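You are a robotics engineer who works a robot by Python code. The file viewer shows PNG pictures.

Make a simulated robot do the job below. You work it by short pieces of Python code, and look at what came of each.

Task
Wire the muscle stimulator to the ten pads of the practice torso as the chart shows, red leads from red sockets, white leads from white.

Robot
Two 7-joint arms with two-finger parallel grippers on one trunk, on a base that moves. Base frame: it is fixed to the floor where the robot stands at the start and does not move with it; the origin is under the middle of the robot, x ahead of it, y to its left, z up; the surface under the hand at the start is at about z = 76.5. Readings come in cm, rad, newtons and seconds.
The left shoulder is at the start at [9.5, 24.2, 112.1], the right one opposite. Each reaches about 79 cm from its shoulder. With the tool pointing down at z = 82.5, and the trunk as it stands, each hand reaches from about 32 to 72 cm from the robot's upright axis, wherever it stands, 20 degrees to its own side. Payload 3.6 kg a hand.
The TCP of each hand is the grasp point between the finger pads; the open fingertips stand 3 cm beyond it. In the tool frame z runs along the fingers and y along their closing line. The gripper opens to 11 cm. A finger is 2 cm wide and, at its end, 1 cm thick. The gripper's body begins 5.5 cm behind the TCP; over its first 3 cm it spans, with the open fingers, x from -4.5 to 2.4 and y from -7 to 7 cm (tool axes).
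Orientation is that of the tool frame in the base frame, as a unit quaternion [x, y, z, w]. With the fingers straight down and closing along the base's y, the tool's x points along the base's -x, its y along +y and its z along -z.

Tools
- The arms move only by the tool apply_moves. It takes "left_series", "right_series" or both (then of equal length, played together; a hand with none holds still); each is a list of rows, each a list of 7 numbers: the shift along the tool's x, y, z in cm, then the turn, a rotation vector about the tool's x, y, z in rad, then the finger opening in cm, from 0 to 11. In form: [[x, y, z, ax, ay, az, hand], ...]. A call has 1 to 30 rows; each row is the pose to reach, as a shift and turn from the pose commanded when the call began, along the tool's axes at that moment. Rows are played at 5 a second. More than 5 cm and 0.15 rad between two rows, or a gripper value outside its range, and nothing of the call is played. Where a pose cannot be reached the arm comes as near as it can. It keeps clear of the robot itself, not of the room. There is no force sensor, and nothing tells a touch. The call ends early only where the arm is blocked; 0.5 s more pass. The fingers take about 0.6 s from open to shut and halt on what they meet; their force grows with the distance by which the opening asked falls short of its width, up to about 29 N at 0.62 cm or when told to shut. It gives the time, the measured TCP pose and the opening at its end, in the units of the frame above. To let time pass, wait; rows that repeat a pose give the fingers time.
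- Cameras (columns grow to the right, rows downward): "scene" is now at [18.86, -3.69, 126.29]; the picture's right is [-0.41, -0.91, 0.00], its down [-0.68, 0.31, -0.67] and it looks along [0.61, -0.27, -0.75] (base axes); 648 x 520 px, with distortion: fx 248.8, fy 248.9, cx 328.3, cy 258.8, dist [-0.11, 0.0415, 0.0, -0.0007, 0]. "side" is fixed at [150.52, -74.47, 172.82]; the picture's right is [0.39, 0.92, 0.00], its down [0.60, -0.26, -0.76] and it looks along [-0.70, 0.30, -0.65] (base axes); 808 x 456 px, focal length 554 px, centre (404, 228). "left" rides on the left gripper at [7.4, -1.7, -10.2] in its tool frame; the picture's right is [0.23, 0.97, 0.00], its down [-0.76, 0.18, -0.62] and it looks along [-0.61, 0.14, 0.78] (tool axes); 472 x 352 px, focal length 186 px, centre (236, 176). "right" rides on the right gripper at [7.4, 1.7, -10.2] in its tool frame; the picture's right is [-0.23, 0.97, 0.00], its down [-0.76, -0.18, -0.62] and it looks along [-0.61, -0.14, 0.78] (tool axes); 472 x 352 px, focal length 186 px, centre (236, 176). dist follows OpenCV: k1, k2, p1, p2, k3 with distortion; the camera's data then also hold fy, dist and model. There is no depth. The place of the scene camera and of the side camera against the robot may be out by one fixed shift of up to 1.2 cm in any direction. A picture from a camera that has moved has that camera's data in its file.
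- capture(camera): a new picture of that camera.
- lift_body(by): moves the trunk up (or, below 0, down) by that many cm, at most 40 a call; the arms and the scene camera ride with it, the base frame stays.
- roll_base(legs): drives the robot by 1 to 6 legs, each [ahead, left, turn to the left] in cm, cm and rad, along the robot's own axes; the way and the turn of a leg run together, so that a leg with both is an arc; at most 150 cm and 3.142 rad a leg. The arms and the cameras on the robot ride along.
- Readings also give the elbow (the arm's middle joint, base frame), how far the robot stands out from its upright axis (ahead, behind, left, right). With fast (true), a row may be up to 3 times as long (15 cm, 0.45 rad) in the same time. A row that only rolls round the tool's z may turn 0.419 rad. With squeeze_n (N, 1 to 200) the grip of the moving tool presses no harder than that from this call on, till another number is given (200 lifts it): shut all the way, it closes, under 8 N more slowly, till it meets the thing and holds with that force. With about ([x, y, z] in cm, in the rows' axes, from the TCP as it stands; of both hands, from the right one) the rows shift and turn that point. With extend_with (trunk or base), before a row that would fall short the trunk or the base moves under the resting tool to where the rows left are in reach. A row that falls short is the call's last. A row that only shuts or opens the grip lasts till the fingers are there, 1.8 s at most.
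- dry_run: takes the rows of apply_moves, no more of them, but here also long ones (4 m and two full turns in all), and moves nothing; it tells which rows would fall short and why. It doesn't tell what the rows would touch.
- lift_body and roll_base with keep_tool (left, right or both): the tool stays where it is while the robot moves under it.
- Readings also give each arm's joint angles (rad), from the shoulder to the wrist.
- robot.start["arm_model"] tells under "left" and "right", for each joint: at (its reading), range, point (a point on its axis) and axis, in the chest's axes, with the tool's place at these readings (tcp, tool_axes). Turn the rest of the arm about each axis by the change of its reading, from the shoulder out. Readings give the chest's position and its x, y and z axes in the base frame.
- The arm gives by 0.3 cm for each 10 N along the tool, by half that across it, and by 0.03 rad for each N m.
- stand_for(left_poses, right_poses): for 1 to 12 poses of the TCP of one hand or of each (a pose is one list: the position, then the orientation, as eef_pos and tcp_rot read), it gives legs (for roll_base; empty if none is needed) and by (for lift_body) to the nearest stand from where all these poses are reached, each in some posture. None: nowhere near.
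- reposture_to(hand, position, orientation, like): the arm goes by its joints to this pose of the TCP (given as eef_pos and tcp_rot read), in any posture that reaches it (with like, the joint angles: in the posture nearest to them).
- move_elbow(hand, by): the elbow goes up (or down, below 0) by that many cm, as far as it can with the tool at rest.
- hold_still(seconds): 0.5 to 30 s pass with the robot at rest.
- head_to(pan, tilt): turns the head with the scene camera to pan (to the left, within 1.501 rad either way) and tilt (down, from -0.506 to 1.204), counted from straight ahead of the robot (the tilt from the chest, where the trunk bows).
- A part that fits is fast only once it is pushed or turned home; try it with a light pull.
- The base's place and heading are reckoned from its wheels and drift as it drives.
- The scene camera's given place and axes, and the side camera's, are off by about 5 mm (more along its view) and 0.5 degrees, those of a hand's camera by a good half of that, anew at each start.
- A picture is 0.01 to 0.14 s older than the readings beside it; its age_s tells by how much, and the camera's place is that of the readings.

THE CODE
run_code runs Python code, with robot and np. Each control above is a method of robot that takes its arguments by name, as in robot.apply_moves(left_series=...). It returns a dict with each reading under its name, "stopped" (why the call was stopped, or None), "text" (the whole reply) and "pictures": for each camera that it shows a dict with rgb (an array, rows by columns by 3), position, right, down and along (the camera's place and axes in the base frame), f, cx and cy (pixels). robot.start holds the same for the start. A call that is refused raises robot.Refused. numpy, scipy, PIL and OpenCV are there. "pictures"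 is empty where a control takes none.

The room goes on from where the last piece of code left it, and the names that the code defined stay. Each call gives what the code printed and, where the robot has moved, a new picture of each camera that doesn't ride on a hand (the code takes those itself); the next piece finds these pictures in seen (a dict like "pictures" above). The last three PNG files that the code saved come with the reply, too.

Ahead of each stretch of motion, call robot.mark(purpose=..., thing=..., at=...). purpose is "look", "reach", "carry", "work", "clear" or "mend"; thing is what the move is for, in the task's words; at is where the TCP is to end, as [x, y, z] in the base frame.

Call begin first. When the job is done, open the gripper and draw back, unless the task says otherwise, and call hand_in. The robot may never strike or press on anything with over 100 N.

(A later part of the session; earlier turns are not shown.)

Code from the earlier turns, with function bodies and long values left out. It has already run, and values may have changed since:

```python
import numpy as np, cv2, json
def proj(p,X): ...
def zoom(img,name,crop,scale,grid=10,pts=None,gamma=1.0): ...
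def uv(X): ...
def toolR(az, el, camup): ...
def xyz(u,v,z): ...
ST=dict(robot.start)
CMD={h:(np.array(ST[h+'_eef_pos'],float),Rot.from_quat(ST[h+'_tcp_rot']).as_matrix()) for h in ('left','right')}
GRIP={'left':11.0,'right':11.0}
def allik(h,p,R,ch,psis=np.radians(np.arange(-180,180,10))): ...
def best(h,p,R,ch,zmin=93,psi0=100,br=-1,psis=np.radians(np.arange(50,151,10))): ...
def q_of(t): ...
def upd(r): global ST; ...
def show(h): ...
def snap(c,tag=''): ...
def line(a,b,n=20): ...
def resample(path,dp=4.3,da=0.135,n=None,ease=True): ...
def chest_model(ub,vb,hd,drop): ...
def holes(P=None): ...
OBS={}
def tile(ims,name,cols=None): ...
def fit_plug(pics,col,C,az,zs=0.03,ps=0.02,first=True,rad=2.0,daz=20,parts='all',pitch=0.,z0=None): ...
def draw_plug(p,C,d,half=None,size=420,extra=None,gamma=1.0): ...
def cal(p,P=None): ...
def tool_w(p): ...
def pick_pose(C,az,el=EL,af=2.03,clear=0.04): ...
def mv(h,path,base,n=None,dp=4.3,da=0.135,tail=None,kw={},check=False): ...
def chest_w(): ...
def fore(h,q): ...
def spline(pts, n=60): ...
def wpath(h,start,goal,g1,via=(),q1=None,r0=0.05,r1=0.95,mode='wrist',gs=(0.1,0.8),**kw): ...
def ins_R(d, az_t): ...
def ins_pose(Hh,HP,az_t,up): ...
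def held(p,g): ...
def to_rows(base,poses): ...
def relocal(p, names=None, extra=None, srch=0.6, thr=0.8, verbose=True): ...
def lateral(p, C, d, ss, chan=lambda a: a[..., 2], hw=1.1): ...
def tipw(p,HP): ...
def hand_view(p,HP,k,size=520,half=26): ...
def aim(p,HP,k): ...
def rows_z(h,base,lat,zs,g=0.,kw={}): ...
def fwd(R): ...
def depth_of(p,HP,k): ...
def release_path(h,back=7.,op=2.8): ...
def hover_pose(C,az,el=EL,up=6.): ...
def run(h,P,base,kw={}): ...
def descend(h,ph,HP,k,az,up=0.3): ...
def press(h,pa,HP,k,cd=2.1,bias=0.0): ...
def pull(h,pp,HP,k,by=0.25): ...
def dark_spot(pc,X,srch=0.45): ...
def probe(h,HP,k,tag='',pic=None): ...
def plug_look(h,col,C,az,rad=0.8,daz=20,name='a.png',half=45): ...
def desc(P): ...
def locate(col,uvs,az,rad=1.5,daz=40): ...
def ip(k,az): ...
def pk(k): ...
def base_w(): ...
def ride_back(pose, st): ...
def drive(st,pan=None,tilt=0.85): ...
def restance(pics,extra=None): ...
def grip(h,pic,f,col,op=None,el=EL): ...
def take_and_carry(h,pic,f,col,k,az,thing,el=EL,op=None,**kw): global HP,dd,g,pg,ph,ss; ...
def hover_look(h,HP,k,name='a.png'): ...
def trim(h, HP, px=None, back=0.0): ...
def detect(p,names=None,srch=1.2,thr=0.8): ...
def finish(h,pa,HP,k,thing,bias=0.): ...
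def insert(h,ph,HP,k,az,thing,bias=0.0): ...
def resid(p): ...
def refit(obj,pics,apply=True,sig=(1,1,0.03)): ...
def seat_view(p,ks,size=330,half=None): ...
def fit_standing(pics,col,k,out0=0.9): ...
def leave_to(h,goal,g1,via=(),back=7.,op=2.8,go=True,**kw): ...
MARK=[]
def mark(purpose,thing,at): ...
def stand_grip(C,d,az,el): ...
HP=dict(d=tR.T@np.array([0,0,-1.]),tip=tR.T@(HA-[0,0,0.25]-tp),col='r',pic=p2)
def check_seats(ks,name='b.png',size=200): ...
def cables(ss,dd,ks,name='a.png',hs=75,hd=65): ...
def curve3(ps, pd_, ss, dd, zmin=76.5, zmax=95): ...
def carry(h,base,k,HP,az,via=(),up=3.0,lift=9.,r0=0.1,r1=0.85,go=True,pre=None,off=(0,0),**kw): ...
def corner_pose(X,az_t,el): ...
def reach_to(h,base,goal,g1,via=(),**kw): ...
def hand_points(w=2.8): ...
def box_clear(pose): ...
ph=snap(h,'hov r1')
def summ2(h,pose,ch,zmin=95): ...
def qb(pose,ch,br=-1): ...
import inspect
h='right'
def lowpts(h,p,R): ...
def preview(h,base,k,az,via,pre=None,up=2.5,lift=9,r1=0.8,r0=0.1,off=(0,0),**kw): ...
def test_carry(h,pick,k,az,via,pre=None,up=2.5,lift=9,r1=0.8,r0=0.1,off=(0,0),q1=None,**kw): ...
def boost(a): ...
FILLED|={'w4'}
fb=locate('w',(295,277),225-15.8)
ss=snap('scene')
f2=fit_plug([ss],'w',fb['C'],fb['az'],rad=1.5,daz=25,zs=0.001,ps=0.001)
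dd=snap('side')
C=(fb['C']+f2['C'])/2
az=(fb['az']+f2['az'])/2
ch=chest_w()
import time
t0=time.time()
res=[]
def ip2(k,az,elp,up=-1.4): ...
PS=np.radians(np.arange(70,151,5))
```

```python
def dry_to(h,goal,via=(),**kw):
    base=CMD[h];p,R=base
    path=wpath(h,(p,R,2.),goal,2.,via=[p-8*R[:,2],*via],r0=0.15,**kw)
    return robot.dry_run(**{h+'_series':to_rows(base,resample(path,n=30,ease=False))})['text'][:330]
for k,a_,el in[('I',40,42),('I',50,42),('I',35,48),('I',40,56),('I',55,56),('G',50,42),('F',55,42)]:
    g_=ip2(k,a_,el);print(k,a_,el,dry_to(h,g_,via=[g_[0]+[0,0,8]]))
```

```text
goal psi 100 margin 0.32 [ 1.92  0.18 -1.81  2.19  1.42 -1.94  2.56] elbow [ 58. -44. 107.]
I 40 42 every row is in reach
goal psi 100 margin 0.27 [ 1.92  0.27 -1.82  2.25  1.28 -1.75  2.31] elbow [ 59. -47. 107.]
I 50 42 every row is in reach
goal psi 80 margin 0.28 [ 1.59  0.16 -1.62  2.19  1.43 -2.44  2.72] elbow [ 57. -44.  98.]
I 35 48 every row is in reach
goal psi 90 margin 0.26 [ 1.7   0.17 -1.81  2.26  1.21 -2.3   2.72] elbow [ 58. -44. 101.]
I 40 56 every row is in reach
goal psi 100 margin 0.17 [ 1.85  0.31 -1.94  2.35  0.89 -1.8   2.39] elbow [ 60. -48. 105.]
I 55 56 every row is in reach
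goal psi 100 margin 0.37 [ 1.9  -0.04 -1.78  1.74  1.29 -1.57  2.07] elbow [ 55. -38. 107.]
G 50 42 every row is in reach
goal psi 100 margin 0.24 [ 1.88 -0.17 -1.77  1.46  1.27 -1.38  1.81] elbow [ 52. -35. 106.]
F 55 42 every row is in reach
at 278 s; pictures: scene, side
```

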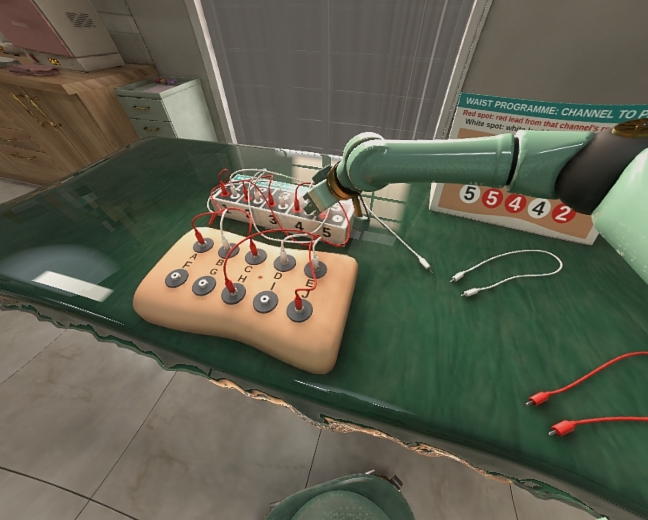

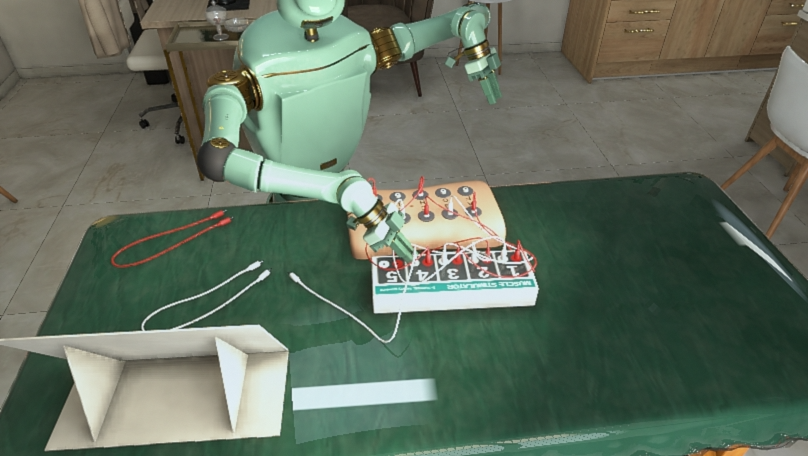

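```python
def dry_pick(h,C,az,el,elh,up,via,**kw):
    base=CMD[h];p,R=base;goal=hover_pose(C,az,elh,up);mid=p-8*R[:,2]
    L=np.linalg.norm(np.diff(np.array([p,mid,*via,goal[0]]),axis=0),axis=1).sum()
    path=wpath(h,(p,R,2.),goal,2.,via=[mid,*via],r0=7.2/L,r1=0.95,**kw);pk_=pick_pose(C,az,el)
    P=resample(path,n=26,ease=False)+resample(line((*goal,2.),(*pk_,2.)),n=4,ease=False)
    return robot.dry_run(**{h+'_series':to_rows(base,P)})['text'][:330]
via=[xyz(70,-34,92)]
for el,elh in[(50,62),(52,62),(54,64),(56,64)]:
    print(el,elh,dry_pick(h,C,az,el,elh,4,via,psis=np.radians(np.arange(85,116,5))))
```

```text
goal psi 100 margin 0.17 [ 1.86  0.72 -1.78  1.24  2.69 -2.31  1.27] elbow [ 61. -61. 106.]
50 62 every row is in reach
goal psi 100 margin 0.17 [ 1.86  0.72 -1.78  1.24  2.69 -2.31  1.27] elbow [ 61. -61. 106.]
52 62 every row is in reach
goal psi 100 margin 0.22 [ 1.87  0.75 -1.79  1.29  2.65 -2.25  1.25] elbow [ 61. -62. 106.]
54 64 every row is in reach
goal psi 100 margin 0.22 [ 1.87  0.75 -1.79  1.29  2.65 -2.25  1.25] elbow [ 61. -62. 106.]
56 64 every row is in reach
at 278 s; pictures: scene, side
```

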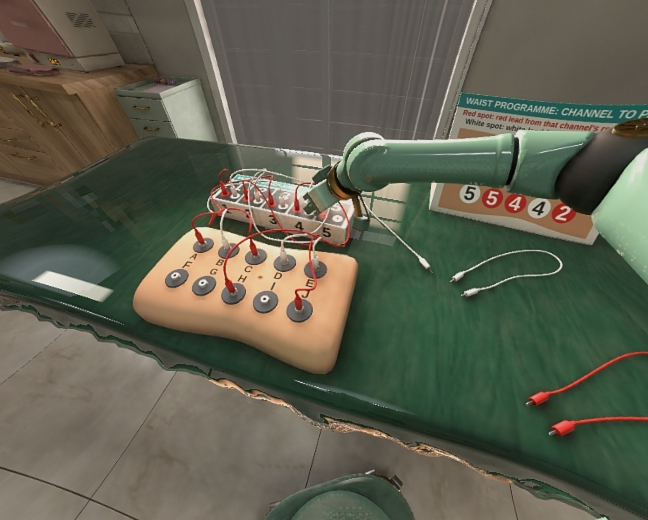

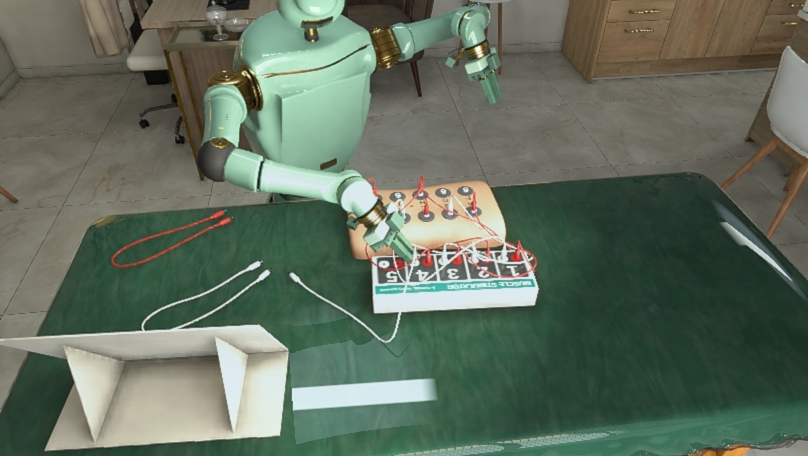

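```python
mark('reach','other plug of the white lead 4',pick_pose(C,az,53)[0])
r=leave_to(h,hover_pose(C,az,el=61,up=4),2.8,via=via,op=2.2,back=8,psis=np.radians(np.arange(85,116,5)))
if r:
    p1,f=plug_look(h,'w',C,az,0.8)
    check_seats(['r4','w4'],'b.png')
```

```text
goal psi 100 margin 0.15 [ 1.86  0.71 -1.78  1.22  2.71 -2.34  1.28] elbow [ 61. -60. 106.]
right t 282.0 uv [ 70.23 -42.82  83.61] w 2.75 q [ 2.    0.68 -2.05  1.22  2.75 -2.15  1.11] elbow [ 60.55 -59.23 108.31] bow 16.2
plug [ 69.44 -44.17  77.11] 201.5 [(31, 0.35)]
torso (array([-0.06, -0.04]), np.float64(-0.31), 3, 0.21) stim (array([-0.03, -0.03]), np.float64(0.37), 2, 0.41)
at 282 s; pictures: scene, side, a.png, b.png
```

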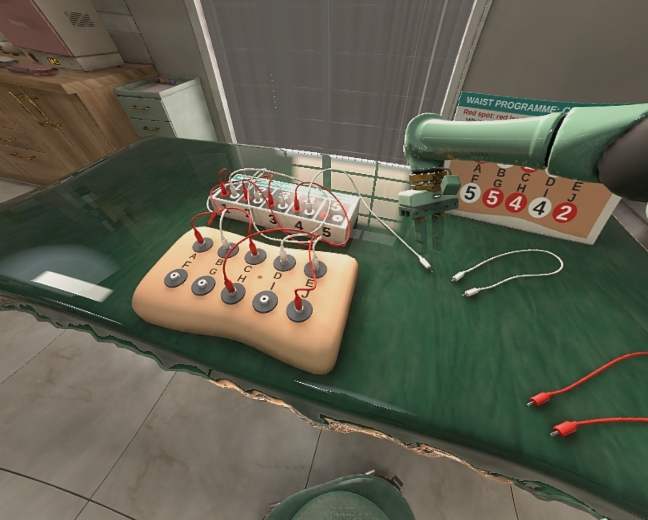

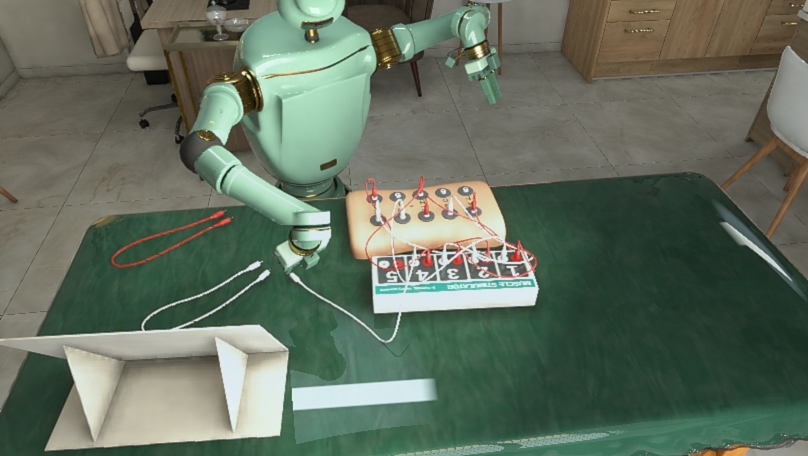

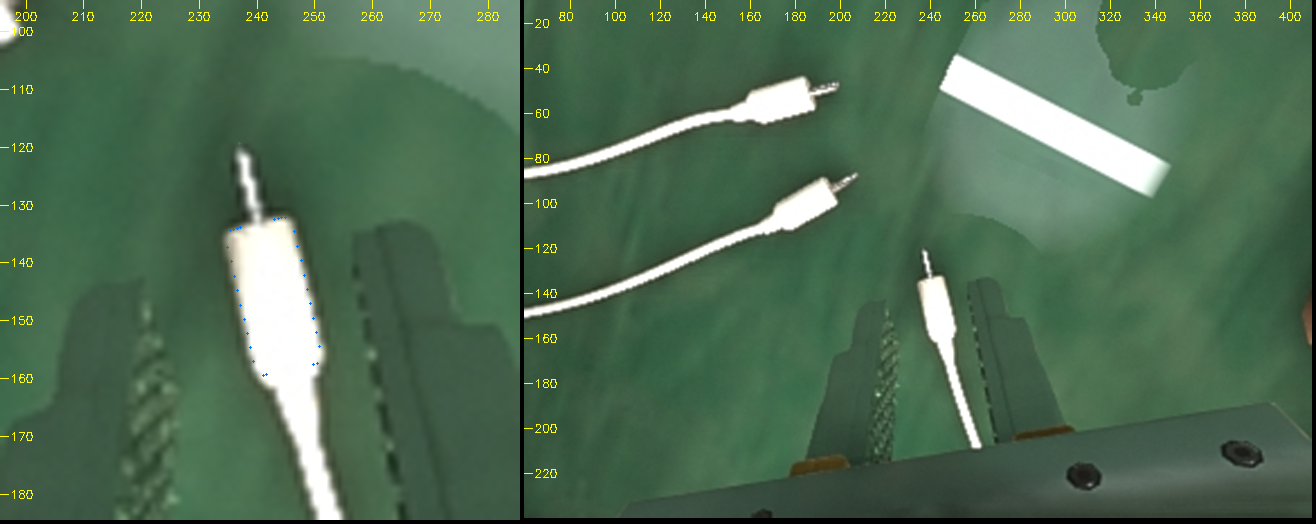

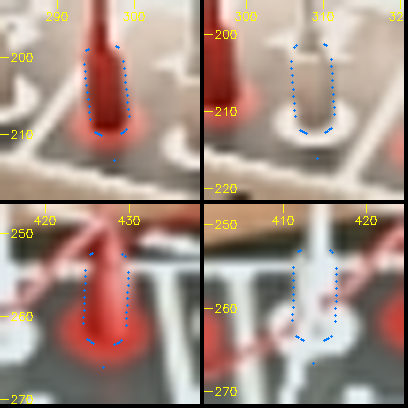

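```python
HPs=HP;e=np.radians(53);HP=dict(HPs);HP['d']=np.array([np.sin(e),0,np.cos(e)]);HP['C']=np.array([-0.06,0,2.96]);HP['tip']=HP['C']+2.7*HP['d']
via=[xyz(63,-38,94),xyz(53,-26,101)]
test_carry(h,pick_pose(f['C'],f['az'],53),'I',40,via,pre=[(0.3,0,5)],lift=3,r0=0.0,r1=0.85)
HP=HPs
```

```text
goal psi 100 margin 0.23 [ 1.94  0.16 -1.79  2.28  1.4  -2.16  2.72] elbow [ 58. -44. 108.]
18 rows
[ 71. -43.  81.] tip [ 68. -46.  78.] body low [ 71. -33.  83.] z [-0.42 -0.42 -0.81] x [-0.65 -0.48  0.59]
[ 66. -40.  89.] tip [ 65. -44.  85.] body low [ 65. -30.  89.] z [-0.05 -0.54 -0.84] x [-0.75 -0.53  0.39]
[ 61. -36.  95.] tip [ 62. -39.  91.] body low [ 59. -26.  96.] z [ 0.32 -0.43 -0.85] x [-0.75 -0.65  0.05]
[ 56. -30.  99.] tip [ 58. -32.  94.] body low [ 48. -26.  99.] z [ 0.57 -0.14 -0.81] x [-0.64 -0.69 -0.33]
[ 52. -24. 100.] tip [ 54. -24.  95.] body low [ 43. -21. 100.] z [ 0.66  0.21 -0.72] x [-0.51 -0.58 -0.64]
[ 47. -19.  96.] tip [ 50. -17.  92.] body low [ 36. -27.  95.] z [ 0.61  0.51 -0.6 ] x [-0.46 -0.39 -0.8 ]
[ 46. -18.  90.] tip [ 48. -16.  86.] body low [ 35. -25.  89.] z [ 0.61  0.51 -0.6 ] x [-0.46 -0.39 -0.8 ]
every row is in reach
at 282 s; pictures: scene, side
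```

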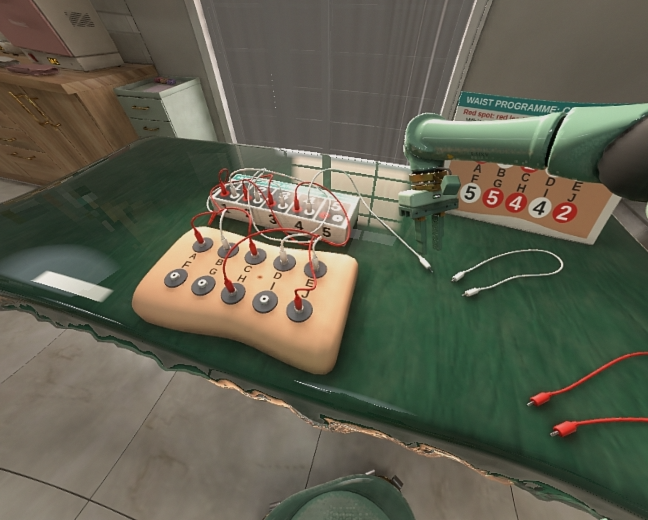

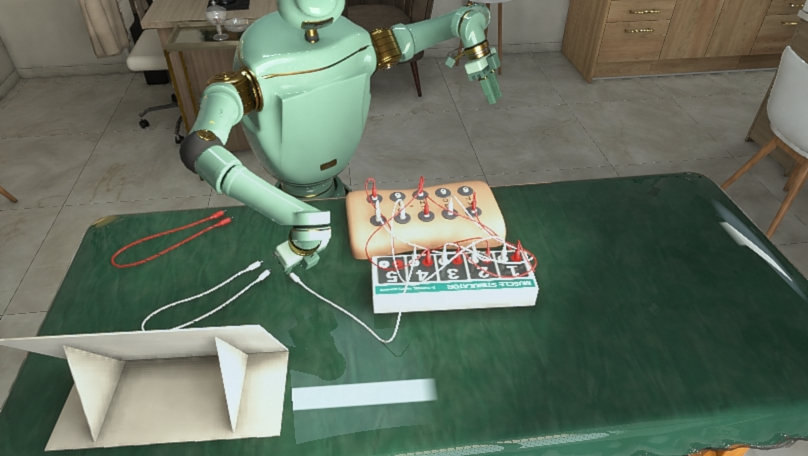

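```python
ok=take_and_carry(h,p1,f,'w','I',40,'white lead 4 to pad I',el=53,via=via,pre=[(0.3,0,5)],lift=3,r0=0.0,r1=0.85,up=2.5)
```

```text
w 1.06 tool-cmd [ 0.02 -0.02 -0.  ] C [-0.1  -0.    2.93] d [0.799, 0.002, 0.602] tip [ 2.05 -0.    4.55] [(26, 0.42)] moved [ 0.06  0.   -0.01]
goal psi 100 margin 0.23 [ 1.94  0.16 -1.79  2.28  1.4  -2.16  2.72] elbow [ 58. -44. 108.]
right t 287.8 uv [ 45.37 -17.47  90.11] w 1.06 q [ 2.16  0.07 -1.96  2.27  1.37 -1.91  2.79] elbow [ 54.98 -41.75 114.76] bow 16.0
relocal right 2 fix [0.001, -0.016, -0.027, -0.0, 0.0, -0.0] rms 0.02
hole-tip: ahead -0.11 left -0.24 down 2.42 axis tilt deg [ 0.2 -0. ]
side offs [0.11 0.19 0.17 0.07 0.06] widths [1.01 0.86 0.88 1.09 1.06]
at 288 s; pictures: scene, side, a.png
```

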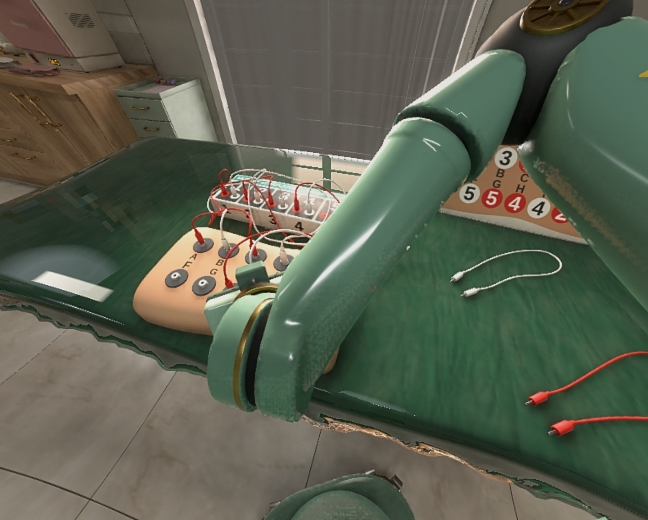

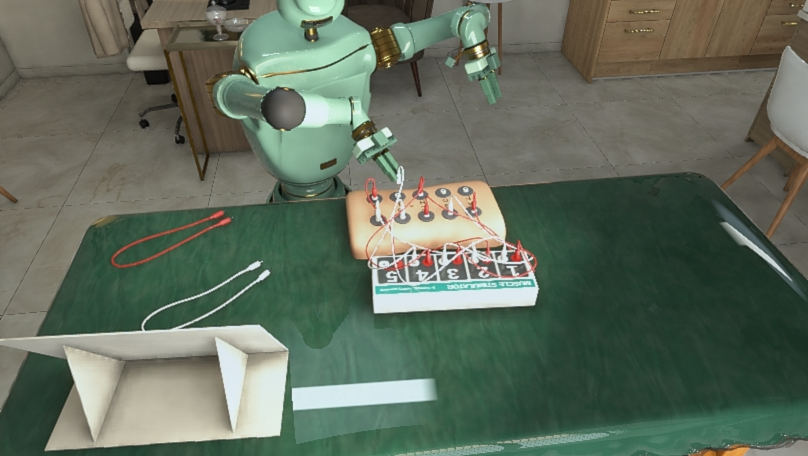

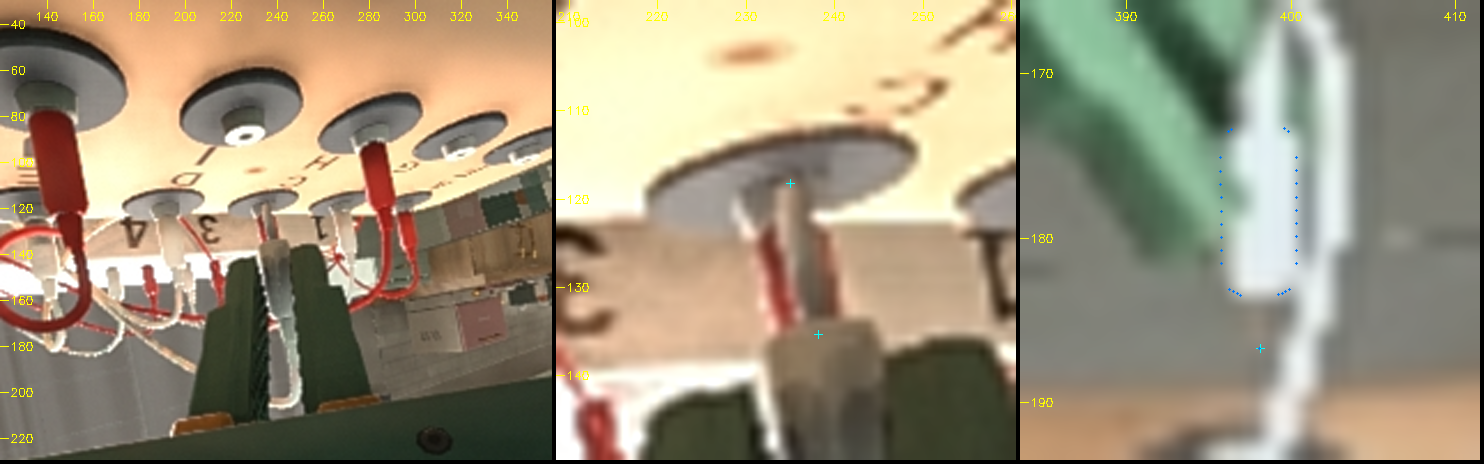

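```python
pa=descend(h,ph,HP,'I',40);show(h)
dd=snap('side');tip,d=tipw(pa,HP);Cc=tip-d*2.7
tile([hand_view(pa,HP,'I',500,half=22),draw_plug(dd,Cc,d,half=12,size=500,extra=proj(cal(dd),holes()['I']))],'a.png')
e,o=lateral(dd,Cc,d,[-1.0,-.5,0,.5,1.0],chan=lambda a:a[...,2]);print(o[:,1],o[:,2])
```

```text
above  t 288.9 depth 0.20 cmd-depth -0.31 ahead -0.13 left 0.03 tilt 0.14 -0.07 ['I'] [ 0.07 -0.17]
right t 288.9 uv [ 45.56 -17.61  87.92] w 1.06 q [ 2.11  0.07 -2.01  2.26  1.31 -1.92  2.82] elbow [ 55.32 -41.51 113.12] bow 16.0
[0.11 0.1  0.24 0.21 0.16] [0.82 0.82 1.51 1.54 1.33]
at 289 s; pictures: scene, side, a.png
```

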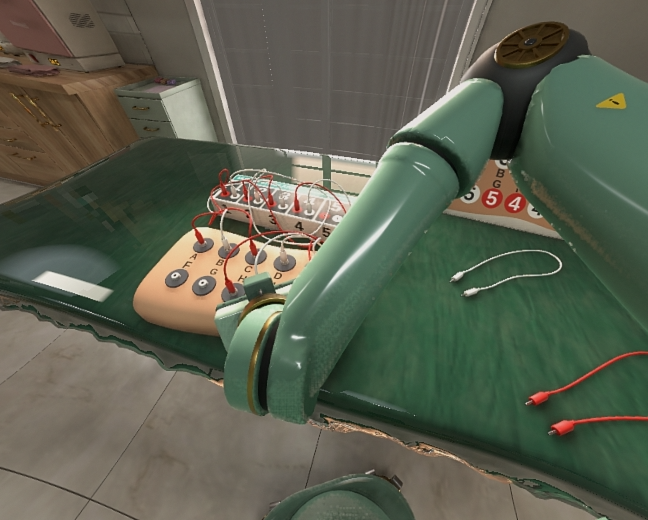

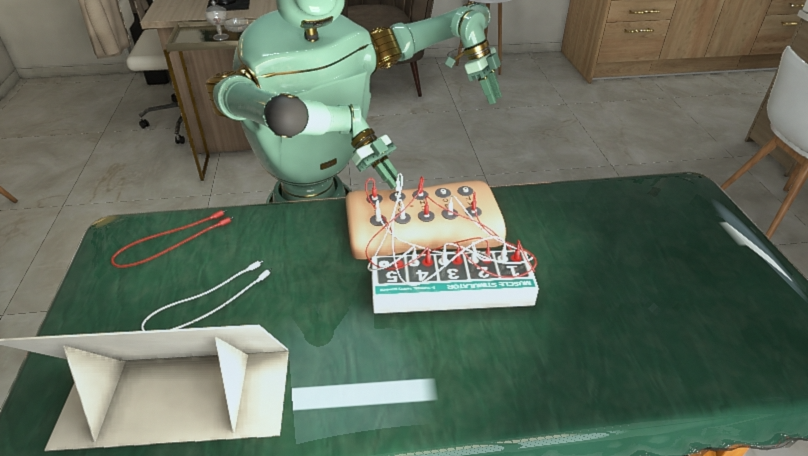

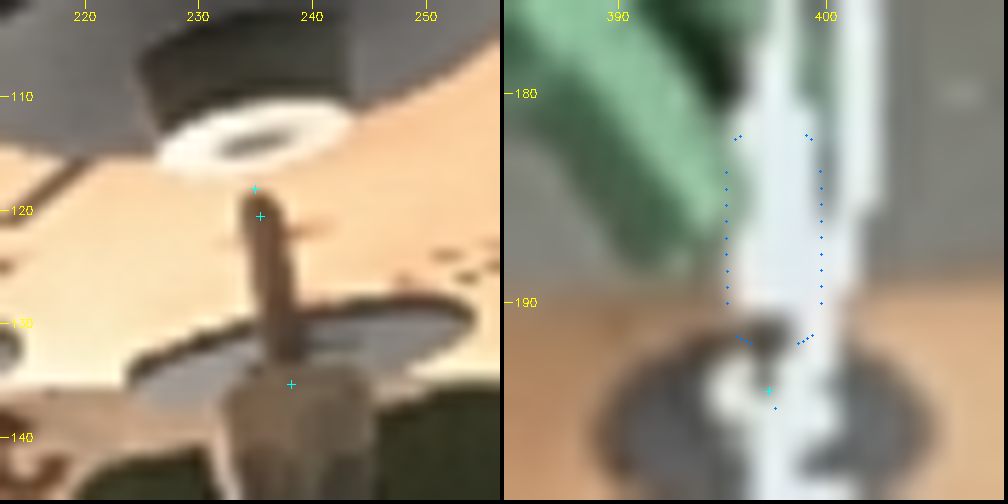

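```python
def reloc_manual(p,obs):
    global detect
    for key in [key for key in OBS if key[0]==p['id']]: del OBS[key]
    for k,v in obs.items(): OBS[(p['id'],k)]=np.array(v,float)
    d0=detect;detect=lambda *a,**kw:None
    try: return p
    finally: detect=d0
def probe_manual(h,HP,k,p,obs):
    global detect
    for key in [key for key in OBS if key[0]==p['id']]: del OBS[key]
    for kk,v in obs.items(): OBS[(p['id'],kk)]=np.array(v,float)
    d0=detect;detect=lambda *a,**kw:None
    try: return probe(h,HP,k,'above',p)
    finally: detect=d0
pa.pop('fix',None);print('predicted hole',proj(cal(pa),holes()['I']))
g_=pa['rgb'].astype(float).mean(2);y0,y1,x0,x1=111,118,230,240
w=np.clip(235-g_[y0:y1,x0:x1],0,None);print(g_[y0:y1,x0:x1].astype(int))
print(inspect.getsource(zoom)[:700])
```

```text
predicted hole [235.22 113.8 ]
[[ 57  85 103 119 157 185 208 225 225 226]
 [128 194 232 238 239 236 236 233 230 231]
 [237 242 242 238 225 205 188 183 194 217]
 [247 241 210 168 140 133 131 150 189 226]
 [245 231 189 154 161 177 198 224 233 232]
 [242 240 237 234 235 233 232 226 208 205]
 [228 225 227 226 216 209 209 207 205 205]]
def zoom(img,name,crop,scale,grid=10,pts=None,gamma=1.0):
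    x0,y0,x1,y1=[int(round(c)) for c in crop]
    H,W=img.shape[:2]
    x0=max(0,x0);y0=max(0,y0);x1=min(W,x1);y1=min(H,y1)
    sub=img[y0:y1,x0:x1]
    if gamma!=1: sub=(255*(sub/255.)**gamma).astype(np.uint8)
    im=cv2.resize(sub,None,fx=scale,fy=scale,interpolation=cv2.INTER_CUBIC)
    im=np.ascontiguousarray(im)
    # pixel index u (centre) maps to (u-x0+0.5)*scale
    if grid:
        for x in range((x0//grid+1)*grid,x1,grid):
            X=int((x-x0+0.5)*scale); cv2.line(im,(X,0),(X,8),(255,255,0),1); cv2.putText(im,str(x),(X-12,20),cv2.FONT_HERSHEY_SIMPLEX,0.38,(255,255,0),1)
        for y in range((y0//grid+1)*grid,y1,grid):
at 289 s; pictures: none, as the robot has not moved
```

```python
pa=probe_manual(h,HP,'I',pa,{'I':(234.7,114.2)})
def hand_z(p): return p['tool'][0][2]
if np.linalg.norm(pa['err'][:2])<0.25 and -0.45<pa['depth']<-0.15:
    mark('work','white plug into pad I',tool_w(pa)[0]-[0,0,1.7])
    pp=press(h,pa,HP,'I');dz=pa['depth']+hand_z(pa)-hand_z(pp);print('depth by the arm',dz)
    ims=[pa,pp]
    if dz>1.25:
        pp.pop('fix',None);pl=pull(h,pp,HP,'I');ims.append(pl);print('after pull',pa['depth']+hand_z(pa)-hand_z(pl))
    tile([hand_view(p,HP,'I',400,half=22) for p in ims],'a.png')
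show(h)
```

```text
above  t 288.9 depth -0.27 cmd-depth -0.31 ahead -0.15 left 0.06 tilt 0.19 -0.08 ['I'] [ 0.06 -0.04]
no holes in 228
press  t 290.6 depth 1.39 cmd-depth 2.07 ahead -0.05 left 0.09 tilt 1.00 -0.29 [] 
depth by the arm 1.430021693904635
no holes in 229
pull   t 291.3 depth 1.40 cmd-depth 1.20 ahead -0.03 left 0.08 tilt -0.31 -0.14 [] 
after pull 1.410021693904639
right t 291.3 uv [ 45.53 -17.72  86.24] w 1.06 q [ 2.08  0.06 -2.04  2.25  1.28 -1.92  2.83] elbow [ 55.41 -40.95 111.86] bow 16.1
at 291 s; pictures: scene, side, a.png
```

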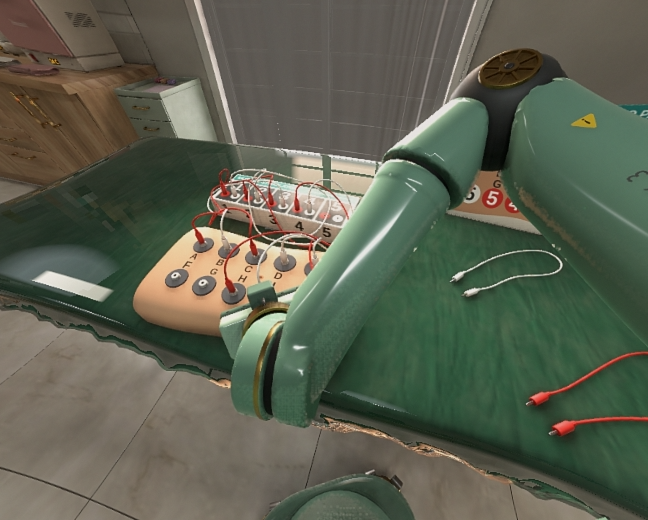

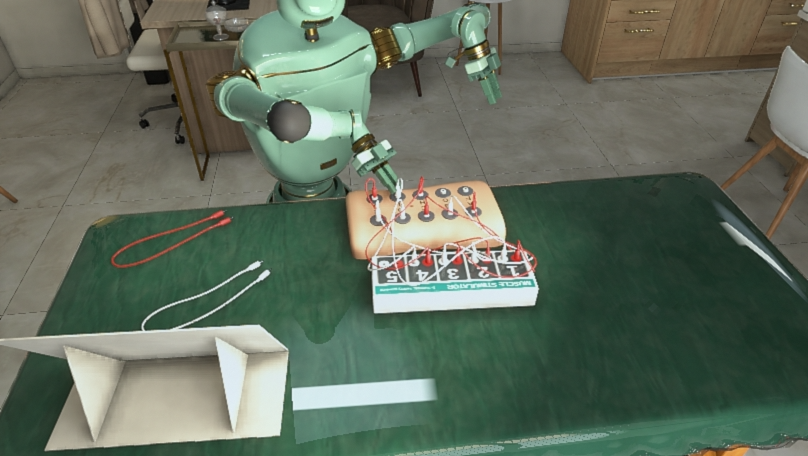

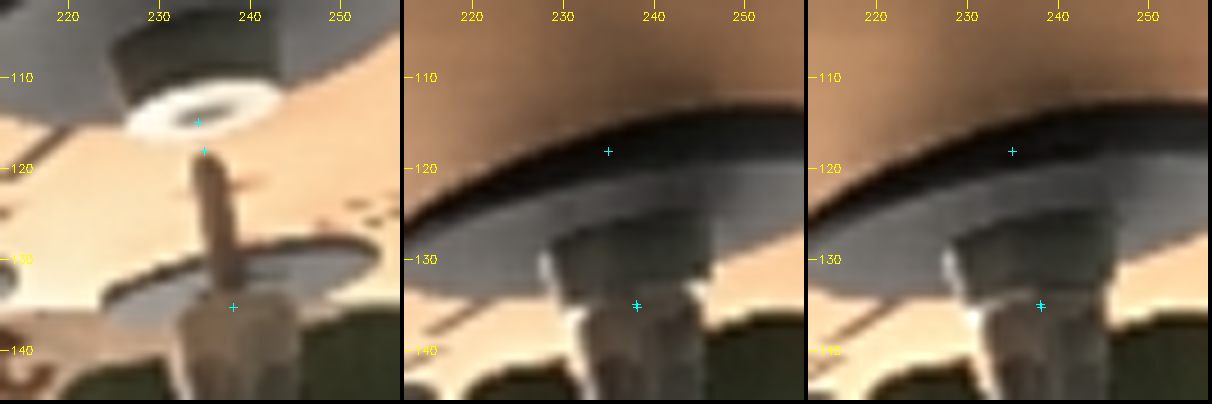

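```python
FILLED|={'I'}
fb=locate('r',(224,221),128-15.8)
ss=snap('scene');f2=fit_plug([ss],'r',fb['C'],fb['az'],rad=1.5,daz=20,zs=0.001,ps=0.001);print('scene',uv(f2['C']),f2['az'],f2['rms'])
C=(fb['C']+f2['C'])/2;az=(fb['az']+f2['az'])/2
mark('reach','red lead for channel 5',pick_pose(C,az)[0])
r=leave_to(h,hover_pose(C,az,up=5),2.8,via=[xyz(44,-28,97),xyz(47,-50,95)],op=2.8,back=5)
if r:
    p1,f=plug_look(h,'r',C,az,0.8)
    ss=snap('scene');relocal(ss,verbose=False);dd=snap('side');cables(ss,dd,['r4','w4','r5','w5'],'b.png',hs=55,hd=60)
    check_seats(['H','I','J','r4','w4'],'c.png')
```

```text
side plug [ 45.69 -63.02  77.1 ] 114.0 [(33, 0.43)]
scene [ 45.77 -62.7   77.1 ] 108.18335224656568 [(35, 0.38)]
goal psi 100 margin 0.12 [ 1.85  2.15 -1.9   2.19  2.74 -1.71  1.86] elbow [ 31. -89. 105.]
DRY right hand would fall short: row 2, 3 (row 2: the arm would meet the robot's body; short by 0.8 cm and 0.017 rad; another posture of the arm reaches the last pose; with extend_with the robot looks for a place from which the rows are in reach)
at 291 s; pictures: scene, side
```

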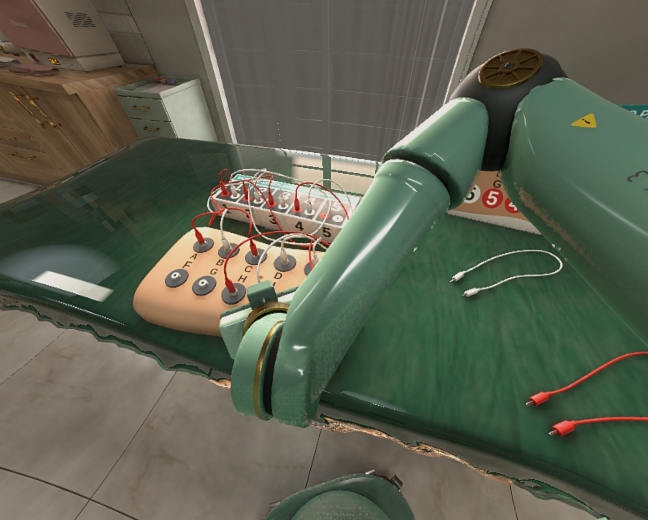

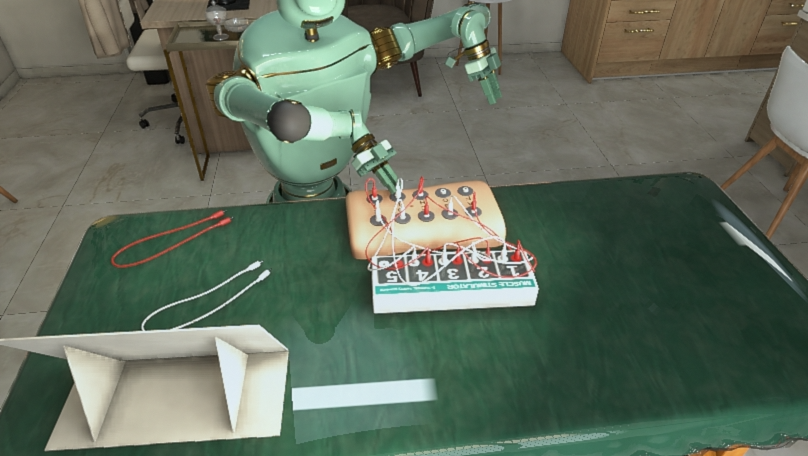

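```python
def leave2(h,goal,g1,mids,via=(),op=2.8,go=True,r0=None,**kw):
    base=CMD[h];p,R=base;M=[p-b*fwd(R)+[0,0,u_] for b,u_ in mids]
    L=np.linalg.norm(np.diff(np.array([p,*M,*via,goal[0]]),axis=0),axis=1).sum()
    path=wpath(h,(p,R,op),goal,g1,via=[*M,*via],r0=r0 if r0 is not None else np.linalg.norm(M[0]-p)/L,r1=0.95,gs=(0.3,0.8),**kw)
    P=resample(path)
    t=robot.dry_run(**{h+'_series':to_rows(base,resample(path,n=30,ease=False))})['text']
    if 'every row' not in t: print('DRY',t);return None
    if not go:
        for p_,R_,_ in P[:12]:
            a,b,c=lowpts(h,p_,R_);print(uv(p_).round(1),'ftip',uv(p_+3*R_[:,2]).round(1),'body low',uv(c).round(0))
        return None
    at=MARK.copy();mark('clear','plug just seated',M[-1])
    upd(robot.apply_moves(**{h+'_series':[[0,0,0,0,0,0,op]]}));GRIP[h]=op
    if ST[h+'_width']<op-0.4: print('fingers not open',ST[h+'_width']);return None
    mark(*at)
    return run(h,P,base)
leave2(h,hover_pose(C,az,up=4.5),2.8,[(2.2,3.5),(2.5,8)],via=[xyz(46,-30,97),xyz(48,-50,93)],go=False)
p=snap(h);tile([zoom(p['rgb'],None,(100,60,380,260),3,20)],'a.png')
```

```text
goal psi 100 margin 0.13 [ 1.87  2.15 -1.93  2.19  2.73 -1.71  1.86] elbow [ 31. -89. 105.]
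[ 45.1 -18.8  88.7] ftip [ 47.  -17.3  86.9] body low [ 34. -26.  88.]
[ 44.4 -19.5  91.7] ftip [ 46.3 -18.2  89.8] body low [ 32. -26.  91.]
[ 44.3 -20.2  93.6] ftip [ 46.3 -19.3  91.5] body low [ 32. -25.  94.]
[ 44.5 -21.8  94.8] ftip [ 46.5 -21.1  92.6] body low [ 33. -25.  96.]
[ 44.9 -24.   95.5] ftip [ 46.8 -23.7  93.2] body low [ 38. -19.  97.]
[ 45.3 -26.3  96.1] ftip [ 47.1 -26.3  93.7] body low [ 39. -20.  98.]
[ 45.7 -28.7  96.5] ftip [ 47.3 -29.   94. ] body low [ 40. -22.  99.]
[ 46.1 -31.1  96.6] ftip [ 47.4 -31.7  93.9] body low [ 41. -24.  99.]
[ 46.4 -33.6  96.3] ftip [ 47.3 -34.3  93.5] body low [ 42. -26.  99.]
[ 46.6 -36.1  95.8] ftip [ 47.3 -36.8  93. ] body low [ 43. -28.  99.]
[ 46.9 -38.5  95.3] ftip [ 47.2 -39.3  92.4] body low [ 45. -30.  98.]
[ 47.1 -41.   94.8] ftip [ 47.1 -41.8  91.9] body low [ 46. -32.  98.]
at 291 s; pictures: scene, side, a.png
```

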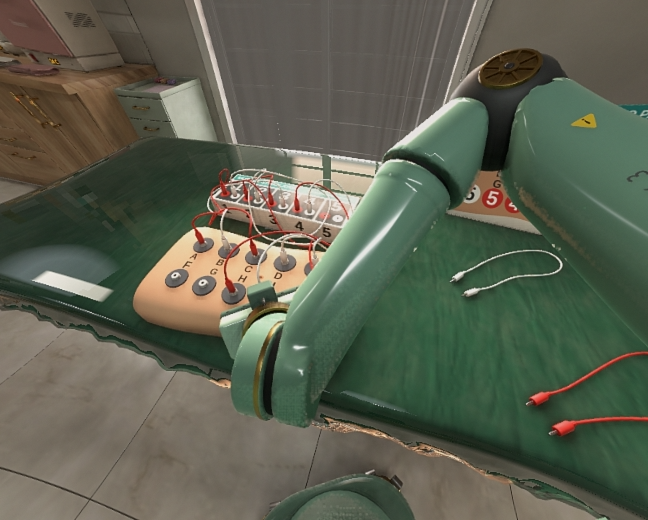

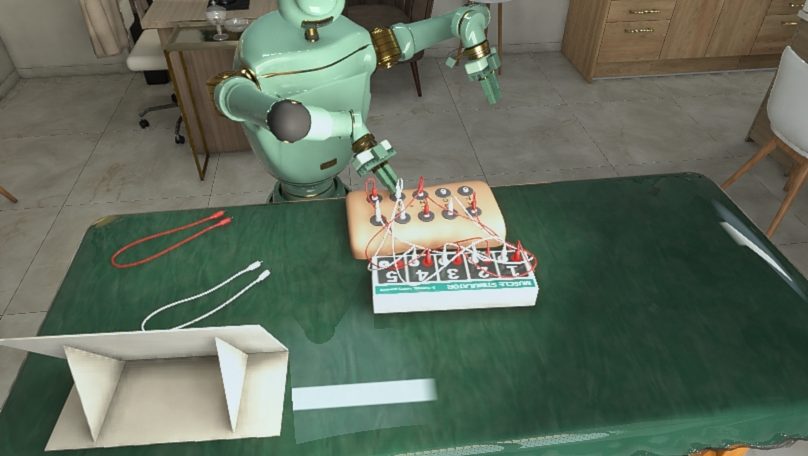

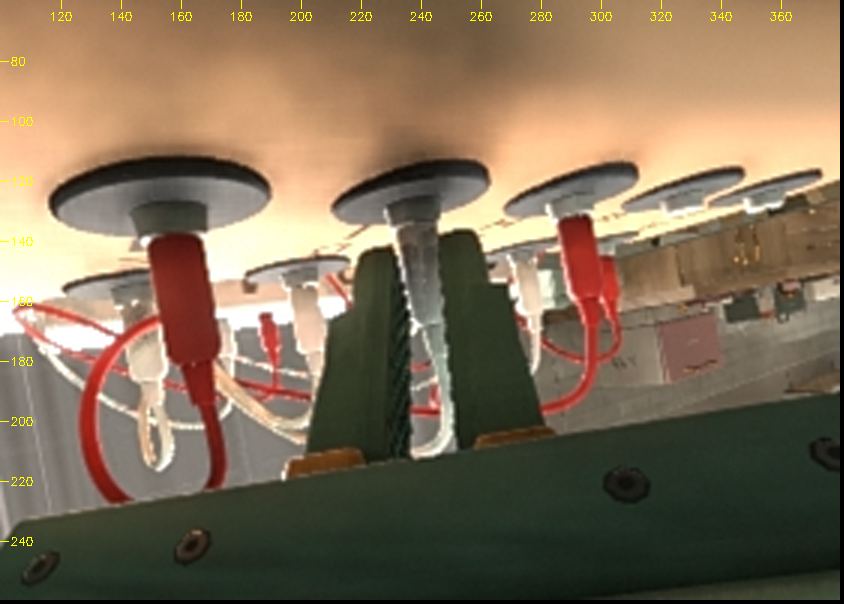

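```python
mark('reach','red lead for channel 5',pick_pose(C,az)[0])
r=leave2(h,hover_pose(C,az,up=4.5),2.8,[(2.2,3.5),(2.5,8)],via=[xyz(46,-30,97),xyz(48,-50,93)])
if r:
    p1,f=plug_look(h,'r',C,az,0.8)
    ss=snap('scene');relocal(ss,verbose=False);dd=snap('side');cables(ss,dd,['r4','w4','r5','w5'],'b.png',hs=55,hd=60)
    check_seats(['H','I','J','r4','w4'],'c.png')
```

```text
goal psi 100 margin 0.13 [ 1.87  2.15 -1.93  2.19  2.73 -1.71  1.86] elbow [ 31. -89. 105.]
right t 297.0 uv [ 46.58 -64.29  84.08] w 2.81 q [ 2.26  2.27 -2.08  2.19  2.77 -2.05  2.18] elbow [ 28.81 -87.47  97.46] bow 16.0
plug [ 45.89 -63.    77.1 ] 111.5 [(31, 0.33)]
torso (array([-0.11, -0.06]), np.float64(-0.54), 2, 0.19) stim (array([ 0.1 , -0.04]), np.float64(0.09), 1, 0.05)
at 297 s; pictures: scene, side, a.png, b.png, c.png
```

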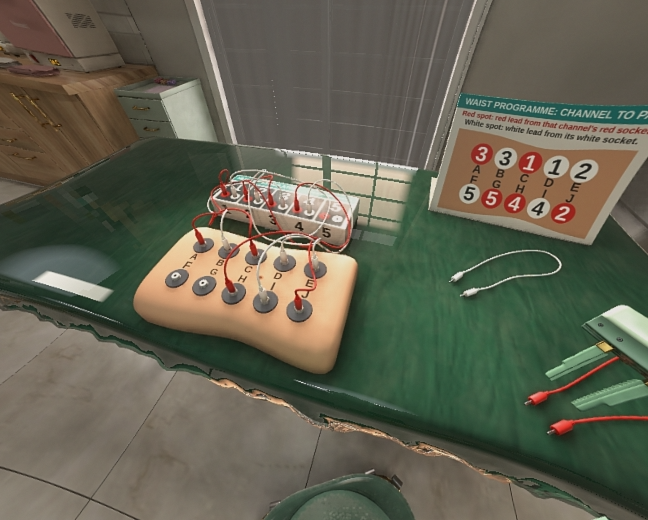

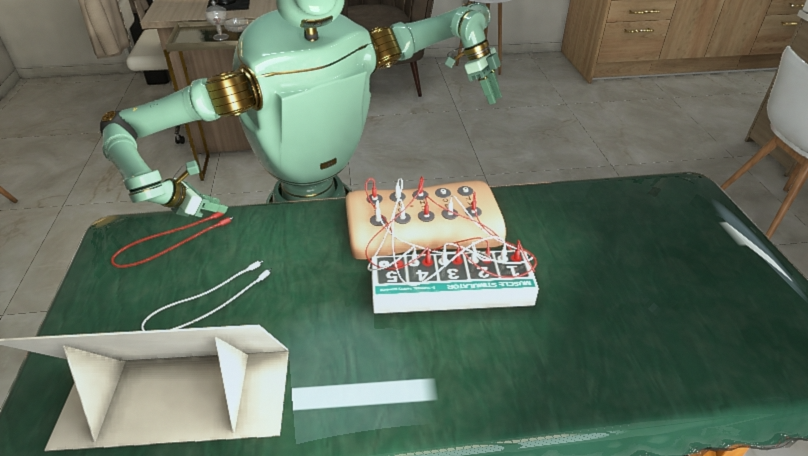

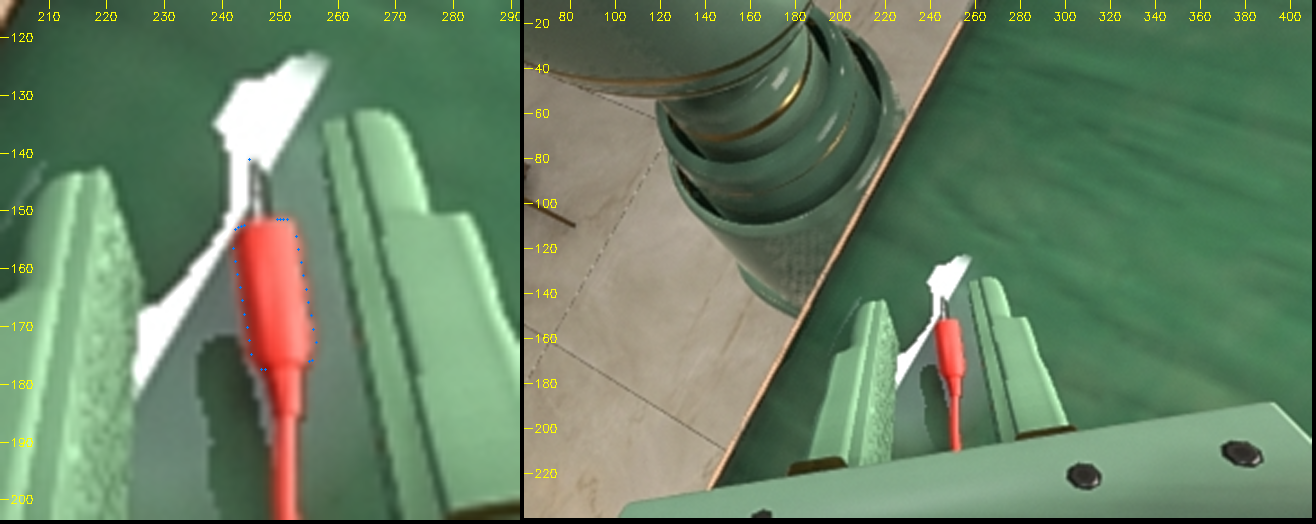

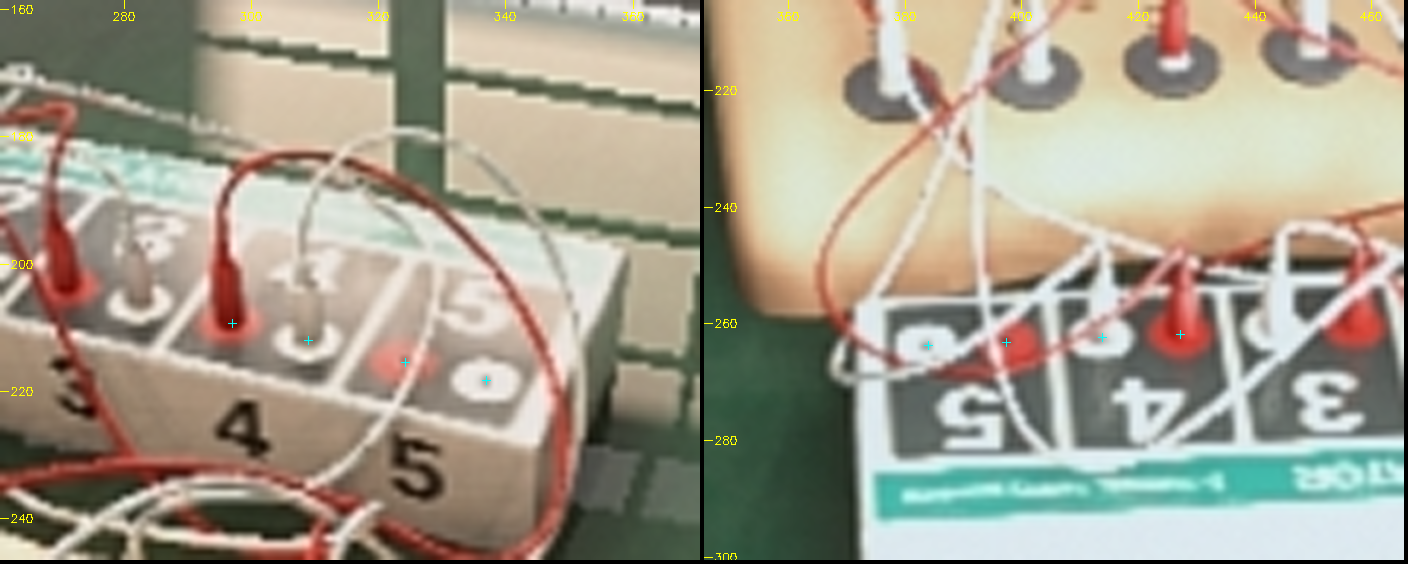

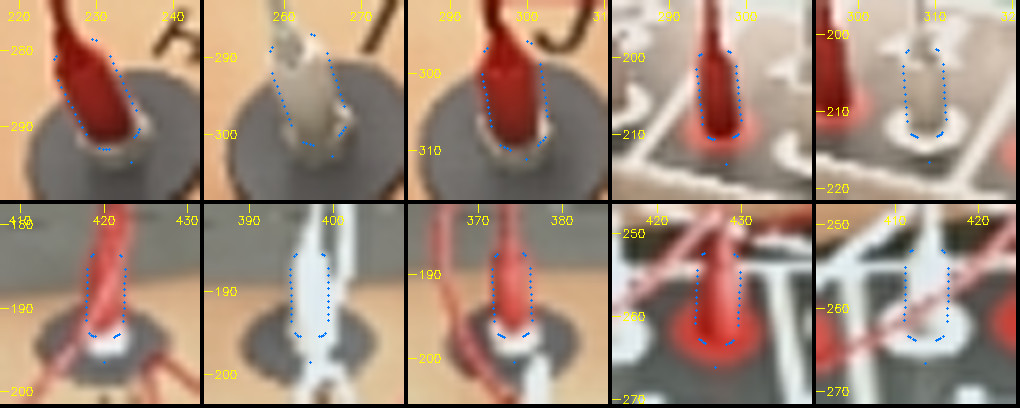

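```python
print('w4 strand');curve3([(310,189),(316,182),(324,179.3),(333,181),(341,187),(347,196),(351,207),(352.3,220),(351,233),(348,243)],[(413,246),(408,250),(402,255),(395,260),(388,265),(381,268),(373,270),(368,268),(369,263),(374,256),(380,246),(386,234),(391,220),(395,205)],ss,dd)
print('D strand');curve3([(329,202),(328.5,210),(326,218),(322,225),(315,231),(306,235)],[(409,285),(404,281),(399,274),(395.5,266),(393.5,256),(392.5,245),(392,234),(392.5,224),(394,214),(396,206)],ss,dd)
e,o=lateral(p1,f['C'],f['d'],[-1.0,-.6,-.2,.2,.6,1.0],chan=lambda a:a[...,0]-1.0*a[...,1]);print(o)
ch=chest_w()
for a_ in(35,50,65,80,90):
    t=best(h,*ip2('r5',a_,42),ch);print(a_,t[0],round(t[1],2),t[2])
```

```text
w4 strand
(310, 189) [[74.2, -16.0, 88.2], [65.9, -19.1, 93.8]]
(316, 182) [[75.9, -16.9, 89.1], [67.8, -19.6, 94.3]]
(324, 179.3) [[77.3, -18.3, 89.3], [70.3, -20.4, 93.6]]
(333, 181) [[78.3, -20.2, 88.6], [72.6, -21.6, 92.1]]
(341, 187) [[78.5, -22.1, 87.2], [74.2, -23.1, 90.0]]
(347, 196) [[77.7, -23.8, 85.6], [74.6, -24.4, 87.7]]
(351, 207) [[76.2, -25.2, 83.8], [74.2, -25.5, 85.2]]
(352.3, 220) [[73.8, -26.2, 82.0]]
(351, 233) [[71.5, -26.4, 79.9]]
(348, 243) [[69.8, -26.3, 78.3]]
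D strand
(329, 202) [[78.0, -19.3, 82.7], [73.8, -20.5, 85.8]]
(328.5, 210) [[74.8, -20.1, 82.8]]
(326, 218) [[73.5, -19.9, 81.4]]
(322, 225) [[74.1, -18.7, 78.4], [69.6, -20.1, 82.4]]
(315, 231) [[65.3, -19.9, 84.3]]
(306, 235) [[62.0, -19.2, 86.0]]
[[-1.    0.06  1.12]
 [-0.6   0.04  1.14]
 [-0.2   0.02  1.16]
 [ 0.2   0.01  1.19]
 [ 0.6  -0.01  1.17]
 [ 1.   -0.02  1.12]]
35 100 0.75 [ 1.88  0.58 -1.81  1.73  1.17 -1.26  1.7 ]
50 100 0.75 [ 1.88  0.67 -1.82  1.72  1.2  -0.99  1.28]
65 100 0.75 [ 1.87  0.72 -1.81  1.65  1.42 -0.78  0.74]
80 100 0.76 [ 1.86  0.72 -1.8   1.52  1.86 -0.72  0.07]
90 100 0.68 [ 1.85  0.7  -1.79  1.4   2.18 -0.8  -0.33]
at 297 s; pictures: none, as the robot has not moved
```

```python
f['az']=109.6
ok=take_and_carry(h,p1,f,'r','r5',60,'red lead to red socket 5',el=42,via=[xyz(56,-47,95)],pre=[(-2,-3.5,3.5)],lift=7,r0=0.05,r1=0.8,up=2.0)
```

```text
w 1.08 tool-cmd [-0.08 -0.23  0.02] C [-0.2   0.07  3.02] d [0.664, 0.117, 0.739] tip [1.58 0.39 5.01] [(16, 0.55)] moved [-0.08 -0.12 -0.  ]
goal psi 100 margin 0.76 [ 1.96  0.71 -1.81  1.7   1.42 -0.89  0.91] elbow [ 61. -61. 108.]
right off by [-0.21 -0.25  0.29] rot [-0.001, 0.001, -0.003]
right t 303.8 uv [ 71.83 -20.83  88.82] w 1.07 q [ 2.    0.7  -1.87  1.7   1.43 -0.85  0.91] elbow [ 60.56 -59.74 109.04] bow 16.2
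relocal right 2 fix [-0.049, 0.07, -0.077, -0.0, 0.001, 0.001] rms 0.46
hole-tip: ahead -0.39 left -0.05 down 1.68 axis tilt deg [ 0.1 -0. ]
side offs [-0.19  0.08  0.27  0.25  0.1 ] widths [0.92 0.9  0.86 0.93 1.33]
at 304 s; pictures: scene, side, a.png
```

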